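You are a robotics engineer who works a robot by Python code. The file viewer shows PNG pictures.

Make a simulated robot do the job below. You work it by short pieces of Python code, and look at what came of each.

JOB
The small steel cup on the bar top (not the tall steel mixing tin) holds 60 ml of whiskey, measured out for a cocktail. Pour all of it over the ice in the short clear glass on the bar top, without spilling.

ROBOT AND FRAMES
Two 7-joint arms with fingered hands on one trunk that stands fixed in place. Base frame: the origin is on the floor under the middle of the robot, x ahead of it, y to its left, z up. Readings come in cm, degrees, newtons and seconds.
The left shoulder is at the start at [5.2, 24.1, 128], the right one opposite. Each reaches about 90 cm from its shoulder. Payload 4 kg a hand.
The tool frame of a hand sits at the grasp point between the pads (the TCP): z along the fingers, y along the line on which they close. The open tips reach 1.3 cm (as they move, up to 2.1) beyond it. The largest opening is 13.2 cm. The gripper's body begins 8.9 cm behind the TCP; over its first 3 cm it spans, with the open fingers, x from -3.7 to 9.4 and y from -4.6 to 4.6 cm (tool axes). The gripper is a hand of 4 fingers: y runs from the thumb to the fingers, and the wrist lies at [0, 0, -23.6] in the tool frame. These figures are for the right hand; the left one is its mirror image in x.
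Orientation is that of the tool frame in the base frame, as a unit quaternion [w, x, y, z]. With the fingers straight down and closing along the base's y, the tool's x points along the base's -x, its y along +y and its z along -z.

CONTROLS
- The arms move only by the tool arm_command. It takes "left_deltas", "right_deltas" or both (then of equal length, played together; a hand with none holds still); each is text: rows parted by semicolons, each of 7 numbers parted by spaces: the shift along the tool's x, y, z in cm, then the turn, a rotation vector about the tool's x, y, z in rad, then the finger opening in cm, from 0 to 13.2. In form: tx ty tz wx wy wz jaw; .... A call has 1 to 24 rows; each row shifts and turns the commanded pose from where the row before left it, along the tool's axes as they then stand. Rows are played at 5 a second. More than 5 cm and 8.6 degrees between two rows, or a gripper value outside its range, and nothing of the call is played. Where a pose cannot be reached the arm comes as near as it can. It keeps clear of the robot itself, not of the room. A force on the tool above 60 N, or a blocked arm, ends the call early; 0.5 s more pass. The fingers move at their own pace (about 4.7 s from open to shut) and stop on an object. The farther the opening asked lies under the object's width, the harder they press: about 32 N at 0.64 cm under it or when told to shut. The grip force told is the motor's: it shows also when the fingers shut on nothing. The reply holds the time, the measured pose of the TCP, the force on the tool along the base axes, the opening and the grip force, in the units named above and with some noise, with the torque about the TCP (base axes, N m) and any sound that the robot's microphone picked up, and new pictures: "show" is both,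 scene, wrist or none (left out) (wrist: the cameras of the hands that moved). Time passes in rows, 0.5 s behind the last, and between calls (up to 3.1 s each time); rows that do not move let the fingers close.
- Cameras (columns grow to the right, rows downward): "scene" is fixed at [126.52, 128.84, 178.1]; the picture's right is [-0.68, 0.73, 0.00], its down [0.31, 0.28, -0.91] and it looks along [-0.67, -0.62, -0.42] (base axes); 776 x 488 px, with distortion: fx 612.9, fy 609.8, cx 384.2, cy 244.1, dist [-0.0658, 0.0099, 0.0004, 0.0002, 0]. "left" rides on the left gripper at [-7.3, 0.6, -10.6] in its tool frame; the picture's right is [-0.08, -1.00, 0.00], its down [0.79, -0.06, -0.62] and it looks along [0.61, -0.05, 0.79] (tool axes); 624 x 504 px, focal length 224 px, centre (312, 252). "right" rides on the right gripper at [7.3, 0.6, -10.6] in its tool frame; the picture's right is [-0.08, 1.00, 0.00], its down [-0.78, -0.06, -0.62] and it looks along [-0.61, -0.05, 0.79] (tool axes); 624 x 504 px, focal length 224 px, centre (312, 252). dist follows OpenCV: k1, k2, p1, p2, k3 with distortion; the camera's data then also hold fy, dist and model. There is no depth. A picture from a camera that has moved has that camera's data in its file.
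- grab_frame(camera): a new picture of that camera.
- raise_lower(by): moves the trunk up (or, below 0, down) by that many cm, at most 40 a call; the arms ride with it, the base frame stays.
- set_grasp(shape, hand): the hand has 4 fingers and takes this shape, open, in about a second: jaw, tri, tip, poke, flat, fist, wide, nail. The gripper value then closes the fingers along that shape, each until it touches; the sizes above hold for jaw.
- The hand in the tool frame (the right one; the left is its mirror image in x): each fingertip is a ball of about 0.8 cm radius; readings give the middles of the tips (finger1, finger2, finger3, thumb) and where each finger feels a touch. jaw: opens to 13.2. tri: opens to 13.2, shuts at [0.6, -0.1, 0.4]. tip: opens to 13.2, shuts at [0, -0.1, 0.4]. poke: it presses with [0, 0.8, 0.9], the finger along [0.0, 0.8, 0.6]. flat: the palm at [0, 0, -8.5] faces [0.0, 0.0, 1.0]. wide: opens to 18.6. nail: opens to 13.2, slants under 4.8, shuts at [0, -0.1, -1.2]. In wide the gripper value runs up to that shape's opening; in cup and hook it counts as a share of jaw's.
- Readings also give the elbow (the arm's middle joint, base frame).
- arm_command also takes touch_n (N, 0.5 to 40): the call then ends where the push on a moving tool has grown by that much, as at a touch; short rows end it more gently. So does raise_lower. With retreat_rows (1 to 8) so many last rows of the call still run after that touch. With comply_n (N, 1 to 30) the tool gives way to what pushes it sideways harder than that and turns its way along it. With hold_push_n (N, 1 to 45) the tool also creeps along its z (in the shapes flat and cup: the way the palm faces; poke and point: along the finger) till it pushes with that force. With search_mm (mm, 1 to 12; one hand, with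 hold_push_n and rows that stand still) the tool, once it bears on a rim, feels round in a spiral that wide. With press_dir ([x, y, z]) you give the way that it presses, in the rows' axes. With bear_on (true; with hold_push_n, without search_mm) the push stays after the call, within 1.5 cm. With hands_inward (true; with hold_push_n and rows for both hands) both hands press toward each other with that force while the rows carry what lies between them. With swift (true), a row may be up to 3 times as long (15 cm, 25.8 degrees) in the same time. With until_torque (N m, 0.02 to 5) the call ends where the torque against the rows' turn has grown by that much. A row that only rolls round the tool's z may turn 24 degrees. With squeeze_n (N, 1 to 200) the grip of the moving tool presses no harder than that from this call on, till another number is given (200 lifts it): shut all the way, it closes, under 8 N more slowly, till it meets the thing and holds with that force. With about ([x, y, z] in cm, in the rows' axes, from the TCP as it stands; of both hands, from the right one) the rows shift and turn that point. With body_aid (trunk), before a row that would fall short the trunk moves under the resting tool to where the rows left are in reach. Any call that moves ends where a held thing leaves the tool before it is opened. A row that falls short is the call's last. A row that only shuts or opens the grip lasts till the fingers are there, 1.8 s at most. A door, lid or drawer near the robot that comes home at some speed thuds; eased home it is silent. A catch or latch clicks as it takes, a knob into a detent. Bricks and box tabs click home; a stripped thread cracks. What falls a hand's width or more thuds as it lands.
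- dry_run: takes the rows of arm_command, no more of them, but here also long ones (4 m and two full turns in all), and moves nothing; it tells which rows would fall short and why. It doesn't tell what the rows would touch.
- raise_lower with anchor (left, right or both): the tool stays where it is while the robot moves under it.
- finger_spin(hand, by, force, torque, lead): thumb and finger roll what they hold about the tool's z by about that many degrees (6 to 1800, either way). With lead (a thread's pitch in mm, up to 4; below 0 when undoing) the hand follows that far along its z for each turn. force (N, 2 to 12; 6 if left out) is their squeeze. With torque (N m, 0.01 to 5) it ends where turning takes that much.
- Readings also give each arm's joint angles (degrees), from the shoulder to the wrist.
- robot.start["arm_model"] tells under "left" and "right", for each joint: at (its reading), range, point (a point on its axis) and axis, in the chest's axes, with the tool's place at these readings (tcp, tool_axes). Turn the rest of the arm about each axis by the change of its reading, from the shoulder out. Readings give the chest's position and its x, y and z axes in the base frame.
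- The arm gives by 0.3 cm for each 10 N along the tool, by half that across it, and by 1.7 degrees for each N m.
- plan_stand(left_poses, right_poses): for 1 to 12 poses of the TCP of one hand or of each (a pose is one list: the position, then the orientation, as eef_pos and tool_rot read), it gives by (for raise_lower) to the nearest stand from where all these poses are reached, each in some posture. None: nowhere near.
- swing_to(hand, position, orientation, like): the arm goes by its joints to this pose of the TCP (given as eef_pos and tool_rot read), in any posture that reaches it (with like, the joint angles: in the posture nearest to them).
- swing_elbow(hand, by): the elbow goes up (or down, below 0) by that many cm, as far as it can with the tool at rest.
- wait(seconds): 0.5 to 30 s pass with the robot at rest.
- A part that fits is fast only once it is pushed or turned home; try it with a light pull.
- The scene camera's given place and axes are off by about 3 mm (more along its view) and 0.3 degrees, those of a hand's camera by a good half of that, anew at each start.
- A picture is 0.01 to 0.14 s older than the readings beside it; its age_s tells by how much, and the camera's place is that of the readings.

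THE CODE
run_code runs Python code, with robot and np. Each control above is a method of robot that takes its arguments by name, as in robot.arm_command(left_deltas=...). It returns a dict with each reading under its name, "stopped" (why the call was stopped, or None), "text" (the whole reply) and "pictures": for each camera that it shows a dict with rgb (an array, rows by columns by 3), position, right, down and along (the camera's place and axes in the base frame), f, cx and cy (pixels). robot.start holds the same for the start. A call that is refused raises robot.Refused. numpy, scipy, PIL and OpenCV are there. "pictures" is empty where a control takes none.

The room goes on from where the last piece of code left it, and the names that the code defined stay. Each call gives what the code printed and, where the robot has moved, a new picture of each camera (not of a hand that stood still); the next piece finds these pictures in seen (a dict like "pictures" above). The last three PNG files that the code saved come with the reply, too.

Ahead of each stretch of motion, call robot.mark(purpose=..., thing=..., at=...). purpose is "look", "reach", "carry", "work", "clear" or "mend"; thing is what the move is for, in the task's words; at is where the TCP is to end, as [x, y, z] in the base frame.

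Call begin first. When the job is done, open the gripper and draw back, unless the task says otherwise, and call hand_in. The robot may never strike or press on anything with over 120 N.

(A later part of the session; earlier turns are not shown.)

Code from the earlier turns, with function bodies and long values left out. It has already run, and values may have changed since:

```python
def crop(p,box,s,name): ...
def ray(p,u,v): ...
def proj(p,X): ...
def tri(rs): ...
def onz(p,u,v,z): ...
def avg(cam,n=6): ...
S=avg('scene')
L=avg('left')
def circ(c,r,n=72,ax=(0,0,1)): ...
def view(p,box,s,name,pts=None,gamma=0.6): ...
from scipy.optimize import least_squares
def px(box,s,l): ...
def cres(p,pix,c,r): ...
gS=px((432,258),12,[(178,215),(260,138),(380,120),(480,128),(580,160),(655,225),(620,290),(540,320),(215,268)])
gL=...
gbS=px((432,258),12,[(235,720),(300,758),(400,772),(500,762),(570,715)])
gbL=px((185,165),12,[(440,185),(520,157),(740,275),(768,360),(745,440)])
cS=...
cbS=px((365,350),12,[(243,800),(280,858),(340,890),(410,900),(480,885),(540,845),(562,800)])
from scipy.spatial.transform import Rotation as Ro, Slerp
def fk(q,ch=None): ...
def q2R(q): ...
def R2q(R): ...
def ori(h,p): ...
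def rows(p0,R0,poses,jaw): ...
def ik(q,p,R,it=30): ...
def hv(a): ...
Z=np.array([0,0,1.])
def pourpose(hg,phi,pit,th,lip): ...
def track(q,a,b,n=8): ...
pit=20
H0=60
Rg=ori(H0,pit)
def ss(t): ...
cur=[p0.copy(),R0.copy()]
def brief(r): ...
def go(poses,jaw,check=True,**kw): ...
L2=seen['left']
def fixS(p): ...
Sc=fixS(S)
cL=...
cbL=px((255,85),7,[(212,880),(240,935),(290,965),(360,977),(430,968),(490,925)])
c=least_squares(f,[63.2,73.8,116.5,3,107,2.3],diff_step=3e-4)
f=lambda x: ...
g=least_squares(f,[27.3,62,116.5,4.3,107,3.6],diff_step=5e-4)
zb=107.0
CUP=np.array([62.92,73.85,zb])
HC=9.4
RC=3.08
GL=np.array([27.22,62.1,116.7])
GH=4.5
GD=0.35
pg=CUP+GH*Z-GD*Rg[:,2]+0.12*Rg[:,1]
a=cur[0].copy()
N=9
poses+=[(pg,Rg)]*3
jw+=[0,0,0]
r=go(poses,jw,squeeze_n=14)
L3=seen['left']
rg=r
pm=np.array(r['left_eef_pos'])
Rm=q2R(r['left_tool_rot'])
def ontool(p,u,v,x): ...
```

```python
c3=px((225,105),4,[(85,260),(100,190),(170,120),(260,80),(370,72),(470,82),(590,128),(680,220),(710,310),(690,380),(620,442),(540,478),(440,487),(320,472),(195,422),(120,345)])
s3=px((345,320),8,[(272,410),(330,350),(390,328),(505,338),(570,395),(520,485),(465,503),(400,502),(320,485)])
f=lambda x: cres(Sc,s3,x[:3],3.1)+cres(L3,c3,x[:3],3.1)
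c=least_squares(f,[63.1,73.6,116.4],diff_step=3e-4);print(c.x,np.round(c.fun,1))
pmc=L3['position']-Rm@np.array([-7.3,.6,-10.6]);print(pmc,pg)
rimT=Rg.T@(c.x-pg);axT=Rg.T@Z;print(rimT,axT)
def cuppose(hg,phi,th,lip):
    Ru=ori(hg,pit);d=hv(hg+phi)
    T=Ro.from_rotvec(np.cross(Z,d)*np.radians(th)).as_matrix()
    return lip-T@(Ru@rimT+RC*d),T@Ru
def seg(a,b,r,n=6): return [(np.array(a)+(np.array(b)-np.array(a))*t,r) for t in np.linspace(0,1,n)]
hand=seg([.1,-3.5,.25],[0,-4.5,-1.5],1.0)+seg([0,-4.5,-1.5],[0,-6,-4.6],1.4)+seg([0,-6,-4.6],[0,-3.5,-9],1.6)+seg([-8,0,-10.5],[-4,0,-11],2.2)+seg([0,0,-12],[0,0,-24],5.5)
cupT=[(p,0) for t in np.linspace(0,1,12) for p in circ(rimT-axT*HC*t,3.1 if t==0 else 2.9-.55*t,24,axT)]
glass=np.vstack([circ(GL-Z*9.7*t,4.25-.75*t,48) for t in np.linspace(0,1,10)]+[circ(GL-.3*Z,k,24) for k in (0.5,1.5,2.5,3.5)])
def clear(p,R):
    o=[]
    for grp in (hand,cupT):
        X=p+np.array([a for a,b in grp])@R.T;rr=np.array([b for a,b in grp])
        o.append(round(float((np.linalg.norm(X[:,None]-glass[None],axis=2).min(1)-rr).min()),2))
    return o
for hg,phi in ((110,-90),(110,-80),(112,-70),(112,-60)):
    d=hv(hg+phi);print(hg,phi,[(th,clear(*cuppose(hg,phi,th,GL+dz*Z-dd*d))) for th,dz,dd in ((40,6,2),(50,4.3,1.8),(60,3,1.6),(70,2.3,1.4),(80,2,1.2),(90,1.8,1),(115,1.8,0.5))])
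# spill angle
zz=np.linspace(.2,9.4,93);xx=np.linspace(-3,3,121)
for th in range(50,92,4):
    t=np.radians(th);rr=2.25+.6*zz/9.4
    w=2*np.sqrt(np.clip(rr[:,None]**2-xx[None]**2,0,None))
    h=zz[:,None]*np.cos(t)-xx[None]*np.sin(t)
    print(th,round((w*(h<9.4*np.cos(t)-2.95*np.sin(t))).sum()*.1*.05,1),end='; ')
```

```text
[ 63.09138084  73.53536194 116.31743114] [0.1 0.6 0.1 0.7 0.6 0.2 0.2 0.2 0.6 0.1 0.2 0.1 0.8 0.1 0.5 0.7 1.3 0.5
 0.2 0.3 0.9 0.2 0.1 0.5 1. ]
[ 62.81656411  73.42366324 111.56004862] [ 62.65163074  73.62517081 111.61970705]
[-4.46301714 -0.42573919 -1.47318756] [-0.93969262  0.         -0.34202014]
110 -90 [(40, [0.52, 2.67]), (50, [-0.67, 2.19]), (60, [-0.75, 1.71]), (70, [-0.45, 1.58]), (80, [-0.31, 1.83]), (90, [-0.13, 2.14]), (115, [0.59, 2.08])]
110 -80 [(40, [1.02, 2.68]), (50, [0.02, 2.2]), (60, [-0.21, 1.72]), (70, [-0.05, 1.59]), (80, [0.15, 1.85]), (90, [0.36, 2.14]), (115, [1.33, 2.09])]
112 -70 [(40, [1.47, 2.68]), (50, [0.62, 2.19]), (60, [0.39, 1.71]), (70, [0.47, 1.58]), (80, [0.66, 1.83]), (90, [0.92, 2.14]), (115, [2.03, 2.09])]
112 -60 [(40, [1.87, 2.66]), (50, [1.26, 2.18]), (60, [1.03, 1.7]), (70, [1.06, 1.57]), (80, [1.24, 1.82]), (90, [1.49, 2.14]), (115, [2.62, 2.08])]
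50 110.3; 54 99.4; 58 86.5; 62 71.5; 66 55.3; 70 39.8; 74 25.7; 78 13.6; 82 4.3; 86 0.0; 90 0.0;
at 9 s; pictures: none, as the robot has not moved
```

```python
from scipy.interpolate import PchipInterpolator as PC
TH=[35,50,60,70,80,90,115]
fdz=PC(TH,[9.0,4.8,3.3,2.7,2.3,2.0,2.0]);fdd=PC(TH,[1.6,1.6,1.5,1.4,1.2,1.0,0.5])
def pp(hg,phi,th): return cuppose(hg,phi,th,GL+float(fdz(th))*Z-float(fdd(th))*hv(hg+phi))
def carry(hg,phi,N=24):
    pe,Re=pp(hg,phi,35)
    c1=pg+16*Z;c2=pe+np.array([16,5,3.]);out=[]
    for i in range(1,N+1):
        s=ss(i/N)
        p=(1-s)**3*pg+3*s*(1-s)**2*c1+3*s*s*(1-s)*c2+s**3*pe
        h=H0+(hg-H0)*ss((s-.05)/.95);th=35*ss((i/N-.5)/.5)
        out.append((p,cuppose(h,phi,th,p)[1]))
    return out
qg=np.array(rg['left_joint angles'])
for hg,phi in ((105,-55),(110,-55),(110,-60),(115,-60)):
    C=carry(hg,phi);Pq=[pp(hg,phi,t) for t in (50,60,70,80,90,100,112)]
    print(hg,phi,robot.dry_run(left_deltas=rows(pg,Rg,C[1::2]+Pq,0))['text'].split('\nleft fingertips')[0])
    print([clear(*x) for x in C[12::2]],[clear(*x) for x in Pq])
    q=qg
    for i,x in enumerate(C+Pq):
        q,e=ik(q,*x)
        if i in(8,12,16,20,23,25,28,30):print(i,q.round(),round(e,3),fk(q)[2][3].round(),x[0].round(1))
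```

```text
105 -55 every row is in reach
[[14.0, 13.02], [12.74, 6.93], [8.25, 3.73], [5.83, 2.72], [4.92, 2.34], [4.43, 3.53]] [[1.67, 2.47], [1.38, 1.94], [1.61, 1.96], [1.76, 2.13], [1.95, 2.34], [2.4, 2.32], [2.95, 2.3]]
8 [138.  14. -30.  92.  66.  33.  53.] 0.0 [ 29.  34. 150.] [ 56.4  70.6 122.2]
12 [147.   4. -31. 108.  86.  43.  49.] 0.0 [ 26.  28. 155.] [ 45.5  65.7 125.3]
16 [158.   1. -29. 121. 105.  54.  32.] 0.0 [ 21.  26. 159.] [ 33.1  60.5 125.3]
20 [167.   4. -30. 128. 114.  60.  16.] 0.0 [ 16.  28. 161.] [ 24.6  57.4 124.2]
23 [169.   5. -31. 130. 116.  62.  10.] 0.0 [ 14.  29. 161.] [ 22.5  56.7 123.9]
25 [164.  17. -29. 119. 125.  74. -13.] 0.0 [ 17.  35. 158.] [ 22.4  56.6 120.7]
28 [156.  27. -26.  99. 132.  96. -43.] 0.0 [ 20.  41. 154.] [ 23.5  57.8 122.2]
30 [146.  32. -23.  84. 131. 112. -64.] 0.0 [ 24.  43. 150.] [ 24.8  59.4 123.7]
110 -55 every row is in reach
[[14.66, 13.25], [13.25, 7.22], [8.46, 3.8], [5.88, 2.69], [4.92, 2.41], [4.43, 3.55]] [[1.68, 2.48], [1.4, 1.95], [1.62, 1.97], [1.76, 2.13], [1.95, 2.34], [2.39, 2.32], [2.95, 2.3]]
8 [137.  14. -30.  91.  69.  33.  52.] 0.0 [ 30.  34. 150.] [ 56.5  70.5 122.2]
12 [146.   4. -30. 106.  91.  46.  45.] 0.0 [ 27.  28. 155.] [ 45.8  65.4 125.3]
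16 [156.   2. -28. 117. 110.  58.  31.] 0.0 [ 22.  27. 158.] [ 33.6  60.1 125.3]
20 [165.   6. -28. 124. 118.  65.  16.] 0.0 [ 17.  29. 160.] [ 25.1  57.  124.2]
23 [168.   7. -29. 126. 120.  67.  11.] 0.0 [ 15.  30. 160.] [ 23.   56.3 123.9]
25 [163.  19. -28. 115. 128.  78. -11.] 0.0 [ 17.  37. 158.] [ 22.9  56.2 120.7]
28 [155.  29. -25.  96. 133. 100. -40.] 0.0 [ 20.  42. 153.] [ 23.8  57.5 122.2]
30 [144.  34. -22.  80. 134. 115. -63.] 0.001 [ 24.  44. 149.] [ 25.1  59.2 123.7]
110 -60 every row is in reach
[[14.4, 13.03], [12.97, 6.94], [8.19, 3.73], [5.76, 2.72], [4.87, 2.35], [4.33, 3.52]] [[1.5, 2.46], [1.12, 1.94], [1.27, 1.96], [1.43, 2.12], [1.63, 2.33], [2.08, 2.3], [2.67, 2.28]]
8 [137.  14. -30.  91.  69.  33.  52.] 0.0 [ 30.  34. 150.] [ 56.4  70.6 122.2]
12 [146.   4. -30. 106.  90.  46.  46.] 0.0 [ 26.  28. 155.] [ 45.5  65.6 125.3]
16 [156.   2. -28. 118. 109.  58.  31.] 0.0 [ 22.  27. 158.] [ 33.2  60.5 125.3]
20 [164.   5. -29. 125. 117.  65.  17.] 0.0 [ 17.  29. 160.] [ 24.6  57.3 124.2]
23 [166.   6. -30. 127. 118.  66.  12.] 0.0 [ 16.  29. 160.] [ 22.5  56.7 123.9]
25 [160.  17. -28. 117. 125.  77. -10.] 0.0 [ 19.  35. 158.] [ 22.4  56.5 120.7]
28 [153.  26. -25.  99. 130.  97. -40.] 0.0 [ 22.  40. 154.] [ 23.5  57.8 122.2]
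30 [144.  31. -22.  85. 129. 112. -62.] 0.0 [ 25.  43. 149.] [ 24.8  59.4 123.7]
115 -60 every row is in reach
[[15.07, 13.27], [13.23, 7.22], [8.39, 3.81], [5.8, 2.7], [4.85, 2.41], [4.33, 3.54]] [[1.5, 2.46], [1.13, 1.94], [1.29, 1.96], [1.44, 2.12], [1.63, 2.33], [2.08, 2.3], [2.67, 2.28]]
8 [137.  13. -30.  90.  71.  34.  51.] 0.0 [ 30.  34. 150.] [ 56.5  70.5 122.2]
12 [145.   4. -29. 104.  95.  48.  43.] 0.0 [ 27.  28. 154.] [ 45.8  65.4 125.3]
16 [154.   3. -27. 114. 113.  63.  30.] 0.0 [ 23.  27. 157.] [ 33.6  60.1 125.3]
20 [162.   6. -28. 121. 121.  69.  17.] 0.0 [ 18.  29. 159.] [ 25.1  57.  124.2]
23 [164.   8. -29. 123. 122.  71.  13.] 0.0 [ 17.  30. 160.] [ 23.   56.3 123.9]
25 [159.  19. -27. 113. 128.  81.  -9.] 0.0 [ 19.  37. 157.] [ 22.9  56.1 120.7]
28 [152.  28. -24.  95. 132. 101. -38.] 0.0 [ 22.  42. 153.] [ 23.9  57.5 122.2]
30 [142.  33. -22.  81. 132. 115. -62.] 0.001 [ 25.  44. 148.] [ 25.1  59.2 123.7]
at 9 s; pictures: scene
```

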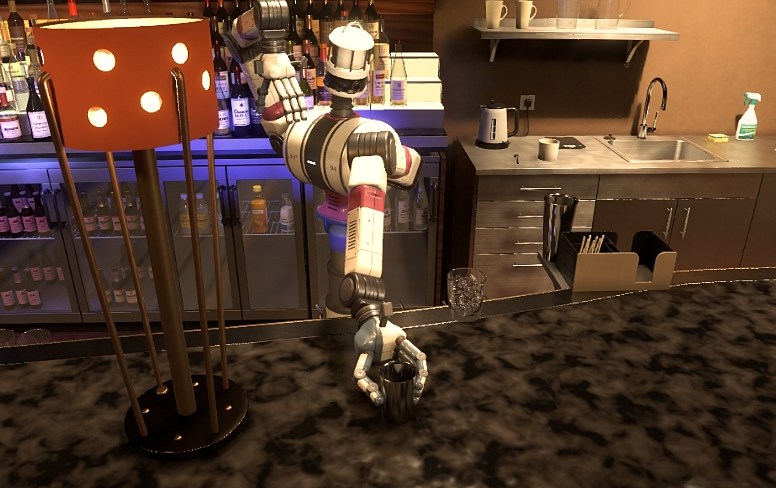

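```python
HG,PHI=106,-58
C=carry(HG,PHI)
C=[(p+Z*1.0*np.sin(np.pi*(i+1)/24)**2,R) for i,(p,R) in enumerate(C)]
robot.mark(purpose='carry',thing='small steel cup',at=C[-1][0].tolist())
r=go(C,0)
```

```text
None {'clock': 14.3, 'left_eef_pos': [22.35, 56.84, 123.75], 'left_tool_rot': [0.084, -0.61, 0.64, 0.459], 'left_contact_force': [0.7, -0.6, -1.6], 'left_wrist_torque': [0.0, -0.02, 0.0], 'left_opening': 4.85, 'left_grasp_force': 14.1, 'left_shape': 'jaw', 'left_fingertips': [[-2.36, 3.13, 0.47], [0.0, 3.14, 0.48], [2.3, 2.94, 0.47], [0.13, -3.49, 0.25]], 'left_touch': [[-2.27, 2.58, 0.37], [0.0, 2.53, 0.42], [2.28, 2.35, 0.45], [-0.08, -2.9, 0.33]], 'left_joint angles': [162.2, -3.5, -36.4, 129.6, 123.1, 53.5, 5.0], 'left_elbow': [18.05, 23.69, 159.91], "left joints allow a turn about the tool's z of": [180.0, -80.0], 'chest position': [3.1, 0.09, 127.95]}
err [ 0.01  0.   -0.12] [ 0.2 -0.   0.2]
at 14 s; pictures: scene, left
```

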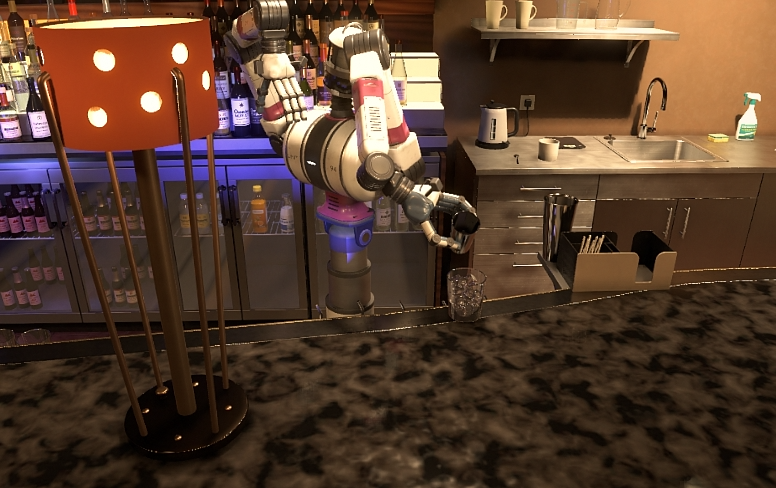

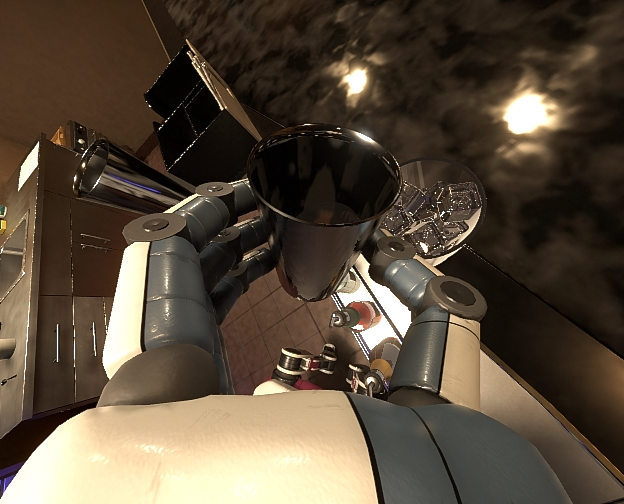

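```python
L4=seen['left'];S4=fixS(seen['scene'])
def model():
    p,R=cur
    return [circ(GL,4.22),circ(p+R@rimT,3.1,72,R@axT),circ(p+R@(rimT-HC*axT),2.34,36,R@axT)]
view(L4,(235,105,505,315),5,'a.png',model())
view(S4,(410,185,510,330),7,'b.png',model())
```

```text
at 14 s; pictures: a.png, b.png
```

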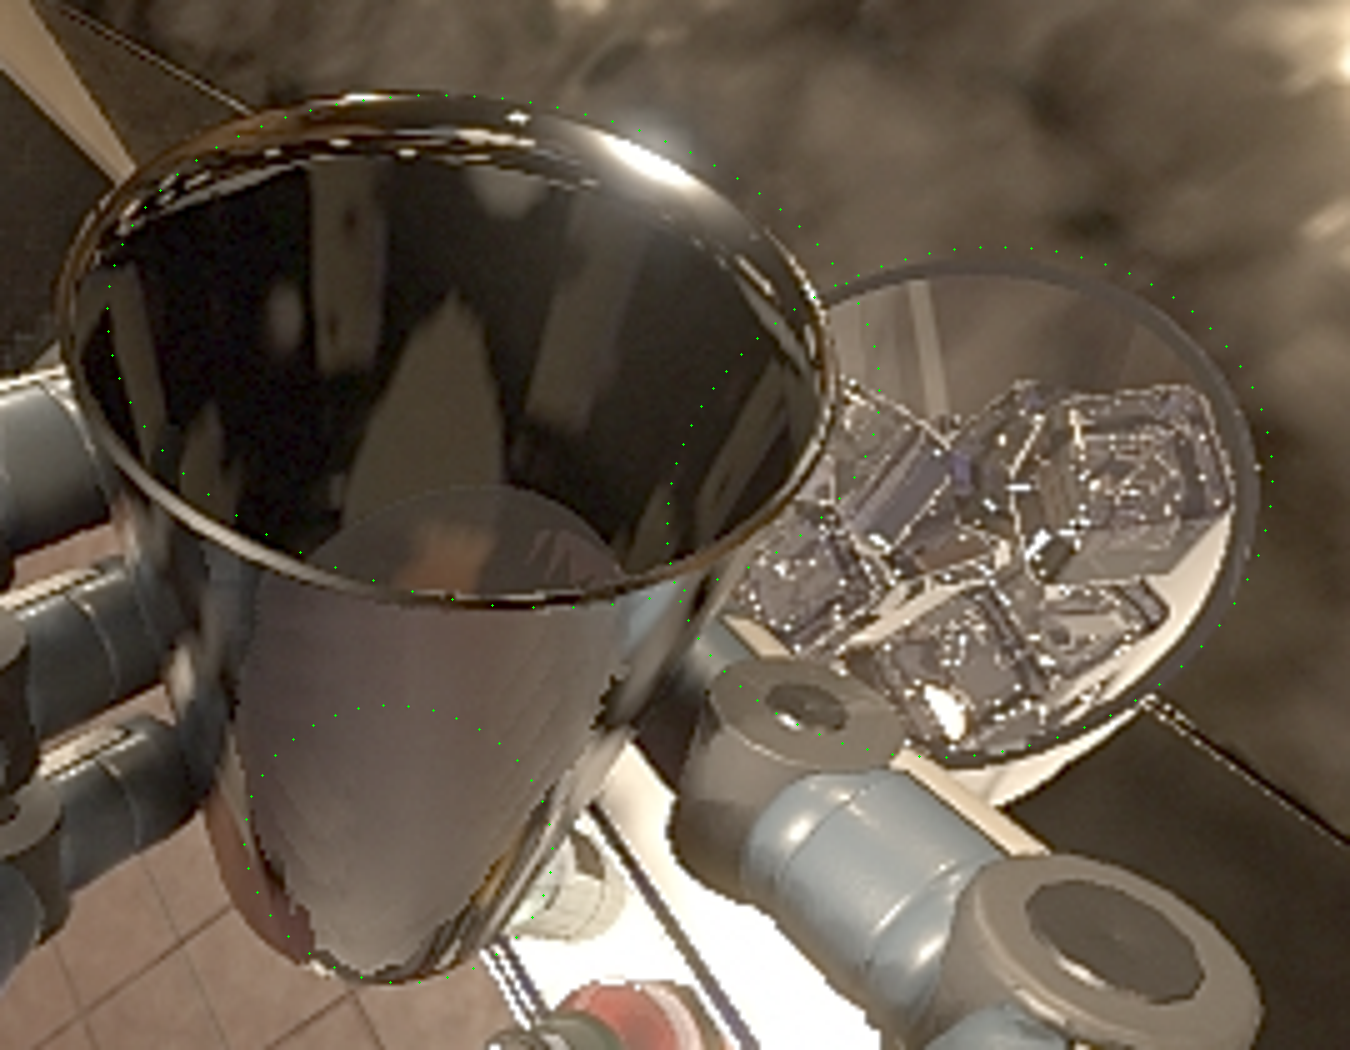

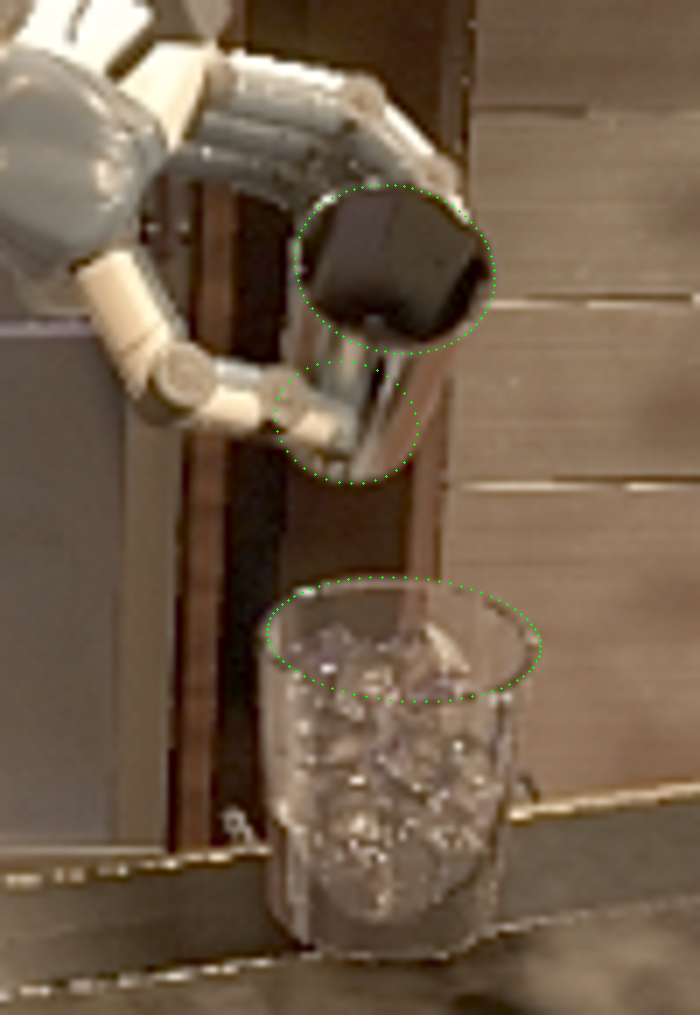

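```python
rimT=rimT+np.array([0,.2,0]);GL=np.array([27.22,61.98,116.7])
A=[pp(HG,PHI,t) for t in (36,38.5,42,46,50,53.5,56.3,58)]
ths=list(np.linspace(59.5,87,17))+[89.5,93,97,101.5,105.5,108.5,110]
B=[pp(HG,PHI,t) for t in ths]
t=robot.dry_run(left_deltas=rows(*cur,A+B[1::2],0))['text'];print(t)
assert t.startswith('every row')
robot.mark(purpose='work',thing='pour the whiskey from the small steel cup over the ice in the short clear glass',at=B[-1][0].tolist())
r=go(A,0,check=False)
assert r['stopped'] is None and np.linalg.norm(np.array(r['left_eef_pos'])-cur[0])<0.5 and np.linalg.norm(r['left_contact_force'])<4
r=go(B,0,show='both')
pe=r['pictures']
r=robot.wait(seconds=1.5);brief(r)
view(fixS(pe['scene']),(410,205,510,335),7,'a.png')
view(pe['left'],(235,65,545,315),4,'b.png')
```

```text
every row is in reach
left fingertips at the last pose, as now bent (base frame): [[24.3, 62.8, 124.6], [23.6, 60.9, 125.7], [22.8, 59.0, 126.7], [25.1, 57.1, 120.5]]
None {'clock': 16.3, 'left_eef_pos': [22.32, 56.65, 120.56], 'left_tool_rot': [-0.094, -0.549, 0.707, 0.436], 'left_contact_force': [-0.1, -0.7, -2.6], 'left_wrist_torque': [0.01, -0.01, 0.01], 'left_opening': 4.85, 'left_grasp_force': 14.0, 'left_shape': 'jaw', 'left_fingertips': [[-2.36, 3.13, 0.47], [0.0, 3.14, 0.48], [2.3, 2.94, 0.47], [0.13, -3.49, 0.25]], 'left_touch': [[-2.36, 2.48, 0.33], [0.0, 2.52, 0.42], [2.28, 2.24, 0.48], [-0.06, -2.84, 0.34]], 'left_joint angles': [157.0, 6.4, -34.4, 120.2, 131.3, 64.4, -16.7], 'left_elbow': [21.36, 29.72, 157.77], "left joints allow a turn about the tool's z of": [170.0, -110.0], 'chest position': [3.12, 0.08, 127.97]}
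err [-0.03  0.08  0.01] [0.1 0.  0.2]
None {'clock': 21.7, 'left_eef_pos': [24.78, 59.16, 123.37], 'left_tool_rot': [-0.472, -0.335, 0.749, 0.323], 'left_contact_force': [0.0, 1.2, -1.2], 'left_wrist_torque': [0.04, -0.01, 0.01], 'left_opening': 4.85, 'left_grasp_force': 14.2, 'left_shape': 'jaw', 'left_fingertips': [[-2.36, 3.13, 0.47], [0.0, 3.14, 0.48], [2.3, 2.94, 0.47], [0.13, -3.49, 0.25]], 'left_touch': [[-2.38, 2.52, 0.31], [0.0, 2.48, 0.53], [2.28, 2.28, 0.59], [-0.05, -2.9, 0.24]], 'left_joint angles': [142.4, 24.6, -28.4, 87.8, 135.0, 104.0, -65.9], 'left_elbow': [26.18, 39.84, 150.34], "left joints allow a turn about the tool's z of": [110.0, -260.0], 'chest position': [3.09, 0.08, 127.98]}
err [ 0.15  0.06 -0.08] [0.2 0.3 0.1]
None {'clock': 23.2, 'left_eef_pos': [24.81, 59.16, 123.36], 'left_tool_rot': [-0.472, -0.335, 0.749, 0.323], 'left_contact_force': [-0.3, -0.1, -1.0], 'left_mean force': [0.19, 0.34, -0.78], 'left_wrist_torque': [0.01, -0.01, 0.03], 'left_opening': 4.85, 'left_grasp_force': 14.0, 'left_shape': 'jaw', 'left_fingertips': [[-2.36, 3.13, 0.47], [0.0, 3.14, 0.48], [2.3, 2.94, 0.47], [0.13, -3.49, 0.25]], 'left_touch': [[-2.29, 2.56, 0.29], [0.0, 2.4, 0.55], [2.27, 2.31, 0.46], [-0.03, -2.87, 0.32]], 'left_joint angles': [142.4, 24.6, -28.4, 87.8, 135.0, 104.0, -65.9], 'left_elbow': [26.18, 39.84, 150.34], 'chest position': [3.12, 0.09, 127.98]}
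at 23 s; pictures: scene, left, a.png, b.png
```

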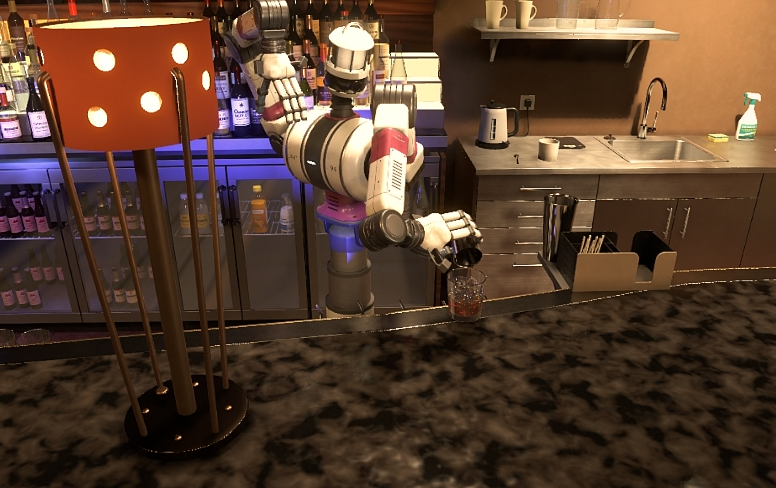

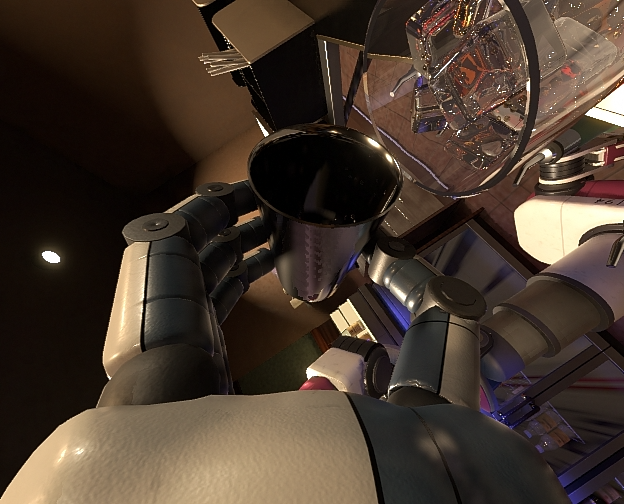

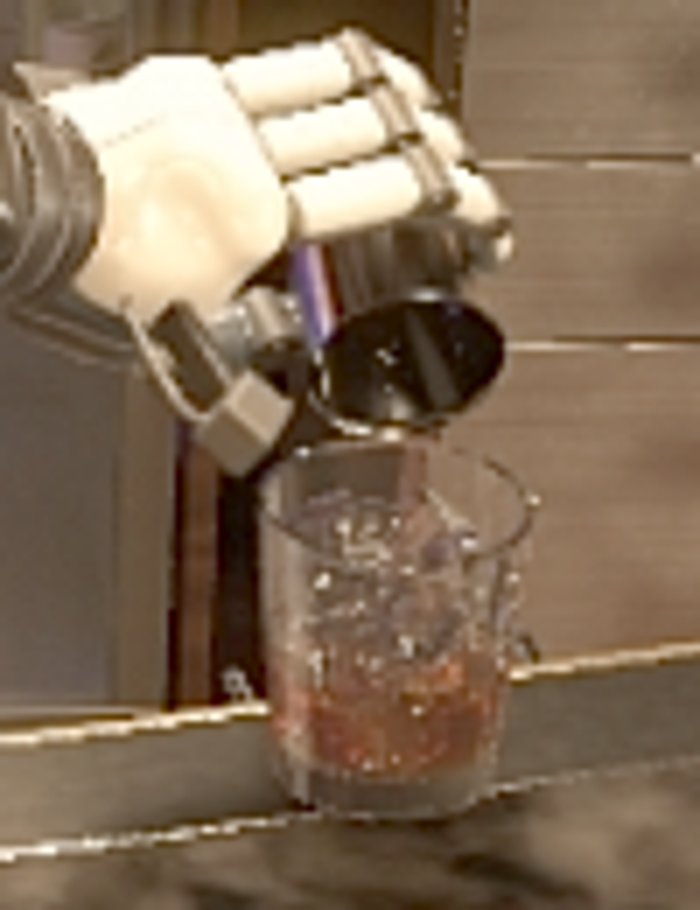

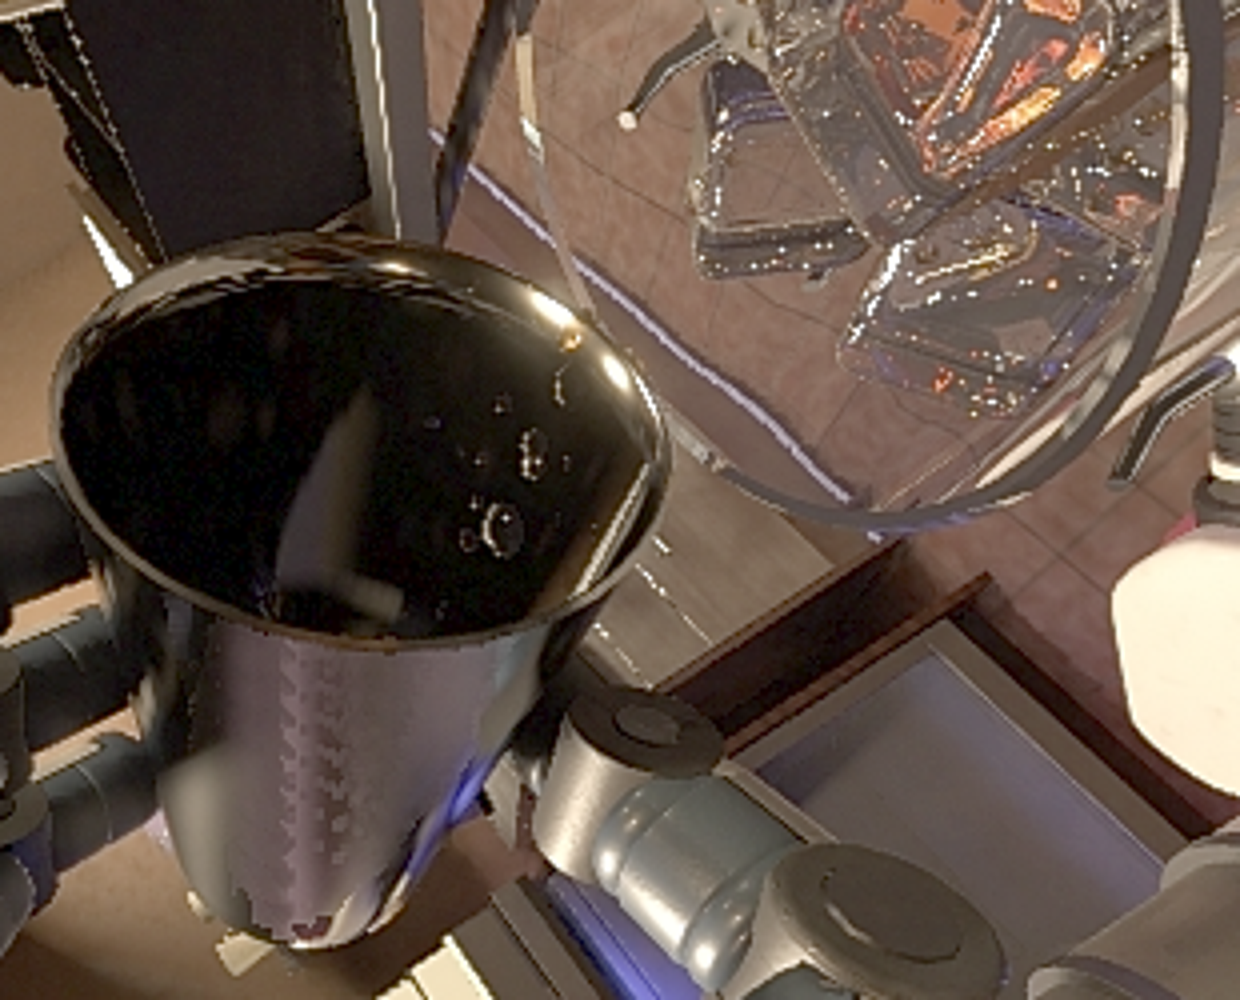

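```python
ps=cur[0].copy();pe_=pg+1.0*Z
w=np.array([2,4.5]+[6.5]*14+[5.5,4,2.5,1]+[0]*4);tt=110*(1-np.cumsum(w)/w.sum())
c1=ps+np.array([12,5,0]);c2=pe_+15*Z;Bk=[]
for i in range(1,25):
    s=ss((i-4)/20)
    p=(1-s)**3*ps+3*s*(1-s)**2*c1+3*s*s*(1-s)*c2+s**3*pe_+Z*2.5*ss(i/6)*(1-s)
    Bk.append((p,cuppose(HG+(H0-HG)*ss(s/.95),PHI,tt[i-1],p)[1]))
cl=np.array([clear(*x) for x in Bk]);print(cl.min(0))
st=np.array([[float(v) for v in x.split()] for x in rows(*cur,Bk,0).split(';')])
print(np.linalg.norm(st[:,:3],axis=1).max(),np.degrees(np.linalg.norm(st[:,3:6],axis=1)).max())
assert cl.min()>1.8
robot.mark(purpose='carry',thing='small steel cup',at=pg.tolist())
r=go(Bk,0)
assert r['stopped'] is None
r=go([(pg+z*Z,Rg) for z in (.7,.45,.25,.1,-.05,-.15)],0,touch_n=3)
```

```text
[2.74 2.43]
3.963982882152747 8.435243640389876
None {'clock': 28.6, 'left_eef_pos': [62.63, 73.53, 112.61], 'left_tool_rot': [0.496, -0.411, 0.708, 0.289], 'left_contact_force': [0.0, -0.6, -0.8], 'left_wrist_torque': [0.0, -0.02, 0.01], 'left_opening': 4.85, 'left_grasp_force': 14.1, 'left_shape': 'jaw', 'left_fingertips': [[-2.36, 3.13, 0.47], [0.0, 3.14, 0.48], [2.3, 2.94, 0.47], [0.13, -3.49, 0.25]], 'left_touch': [[-2.26, 2.63, 0.32], [0.02, 2.5, 0.51], [2.31, 2.33, 0.48], [0.0, -2.9, 0.29]], 'left_joint angles': [87.8, -3.0, -81.0, 75.7, 137.9, -16.2, 39.0], 'left_elbow': [39.53, 25.63, 125.8], "left joints allow a turn about the tool's z of": [280.0, -170.0], 'chest position': [3.12, 0.08, 127.92]}
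err [-0.02 -0.1  -0.01] [0.1 0.  0.3]
stopped in row 6 (left hand): the force on the tool changed by as much as was asked; the commanded pose now lies on the row's line, as far along as the tool got {'clock': 30.6, 'left_eef_pos': [62.79, 73.58, 111.6], 'left_tool_rot': [0.496, -0.411, 0.708, 0.289], 'left_contact_force': [0.4, 0.5, 1.5], 'left_wrist_torque': [-0.07, 0.01, 0.01], 'left_opening': 4.85, 'left_grasp_force': 14.2, 'left_shape': 'jaw', 'left_fingertips': [[-2.36, 3.13, 0.47], [0.0, 3.14, 0.48], [2.3, 2.94, 0.47], [0.13, -3.49, 0.25]], 'left_touch': [[-2.28, 2.62, 0.31], [0.02, 2.55, 0.53], [2.28, 2.31, 0.52], [-0.03, -2.9, 0.29]], 'left_joint angles': [86.4, -2.8, -81.3, 75.1, 139.2, -15.9, 39.0], 'left_elbow': [39.83, 25.55, 125.15], "left joints allow a turn about the tool's z of": [280.0, -170.0], 'chest position': [3.11, 0.07, 127.92]}
err [ 0.14 -0.05  0.13] [0.1 0.  0.3]
at 31 s; pictures: scene, left
```

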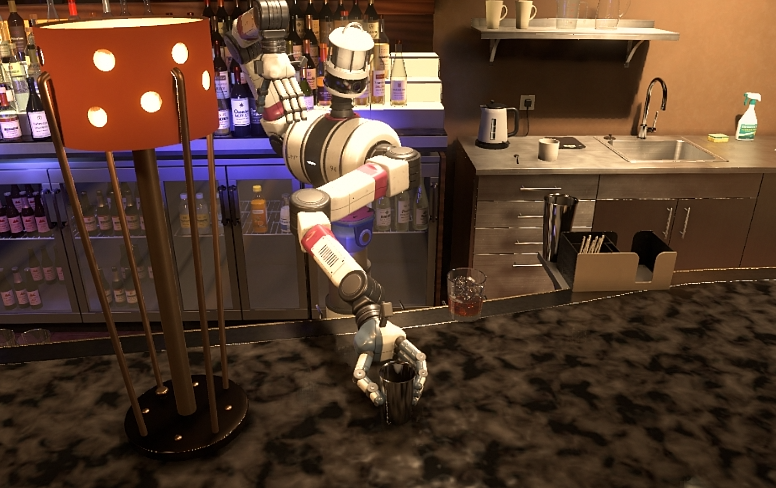

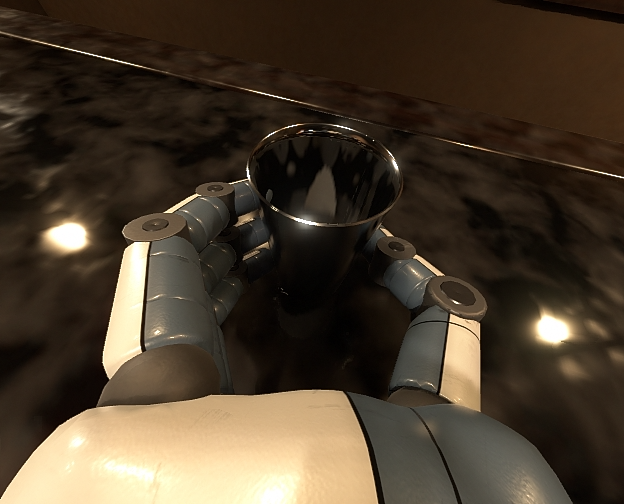

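```python
a=cur[0].copy();c1=a-10*Rg[:,2];e=a-13*hv(H0)+15*Z
poses=[(a,Rg)];jw=[9.0]
for i in range(1,13):
    s=ss(i/12);poses.append(((1-s)**2*a+2*s*(1-s)*c1+s*s*e,Rg));jw.append(13.2)
robot.mark(purpose='clear',thing='small steel cup',at=e.tolist())
r=go(poses,jw,show='both')
Sf=fixS(r['pictures']['scene'])
view(Sf,(350,250,520,440),6,'a.png',[circ(GL,4.22,36),circ(CUP+HC*Z,3.1,36)])
```

```text
None {'clock': 35.6, 'left_eef_pos': [56.09, 62.56, 126.55], 'left_tool_rot': [0.496, -0.41, 0.709, 0.288], 'left_contact_force': [0.5, 0.2, 0.3], 'left_wrist_torque': [0.0, -0.01, -0.01], 'left_opening': 13.2, 'left_grasp_force': 0.2, 'left_shape': 'jaw', 'left_fingertips': [[-2.35, 7.39, 0.5], [-0.11, 7.4, 0.46], [2.29, 7.48, 0.46], [0.02, -7.54, 0.44]], 'left_joint angles': [70.1, -15.8, -125.7, 105.8, 125.6, -56.2, 70.1], 'left_elbow': [37.61, 17.07, 118.19], "left joints allow a turn about the tool's z of": [260.0, 0.0], 'chest position': [3.11, 0.08, 127.97]}
err [-0.06  0.19  0.08] [0.1 0.1 0.1]
at 36 s; pictures: scene, left, a.png
```

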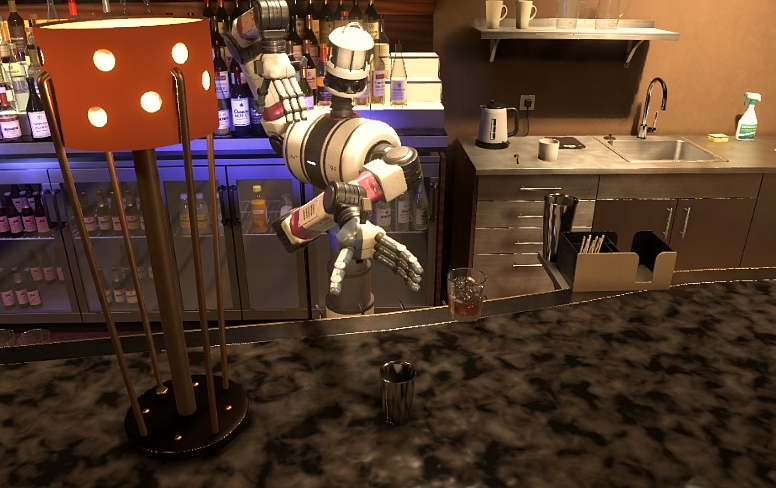

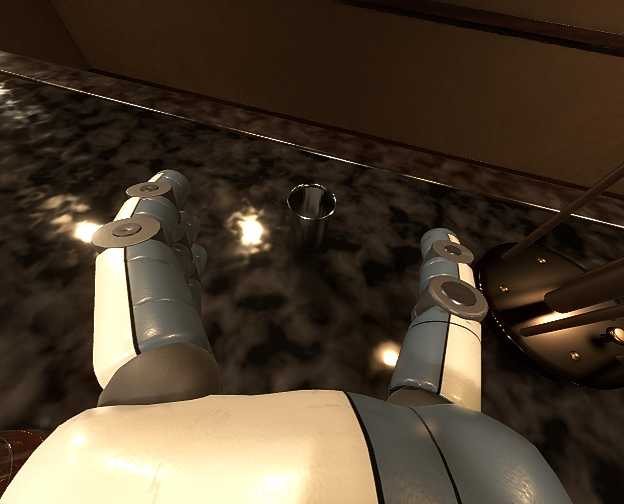

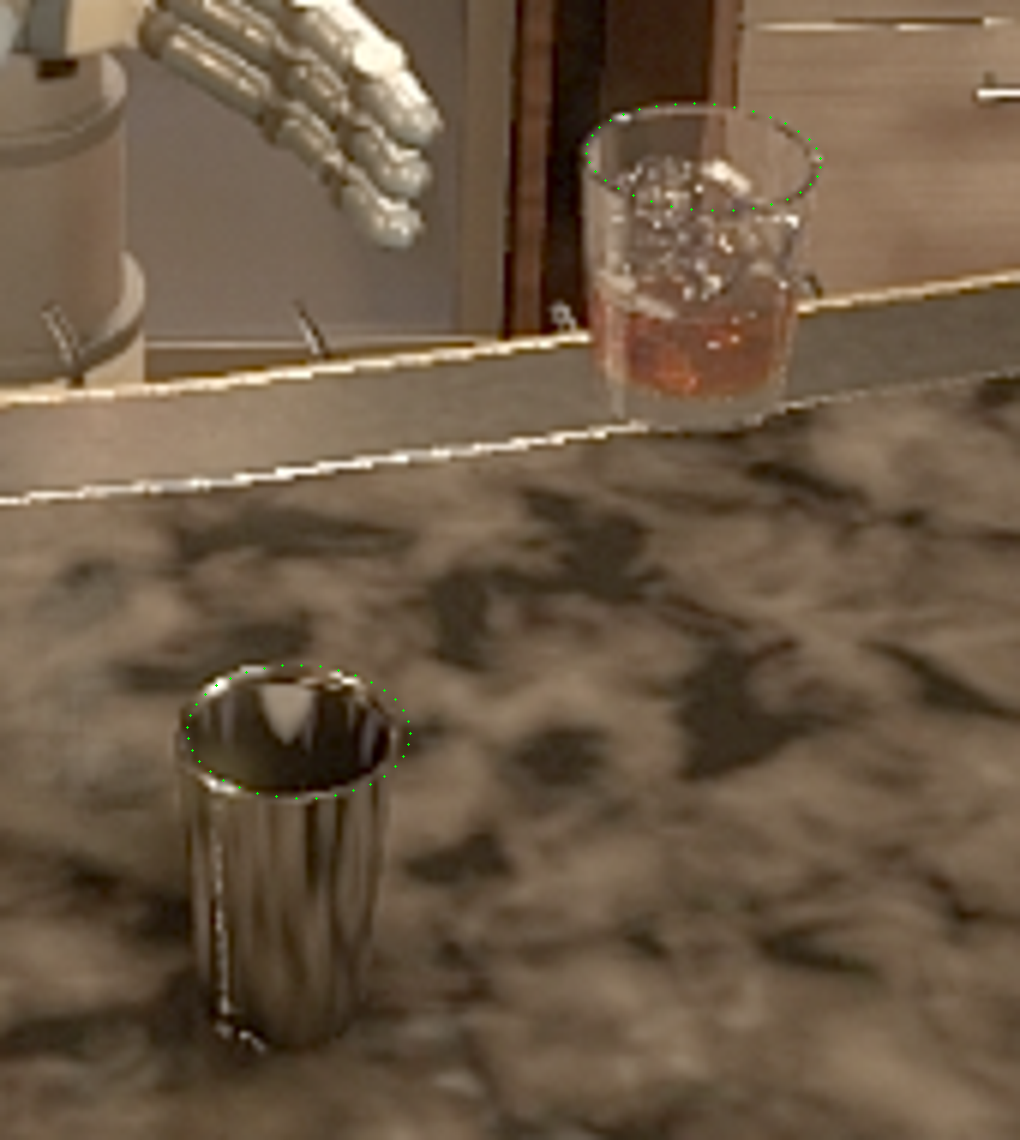

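Request:
hand_in()

```text
Handed in.
```

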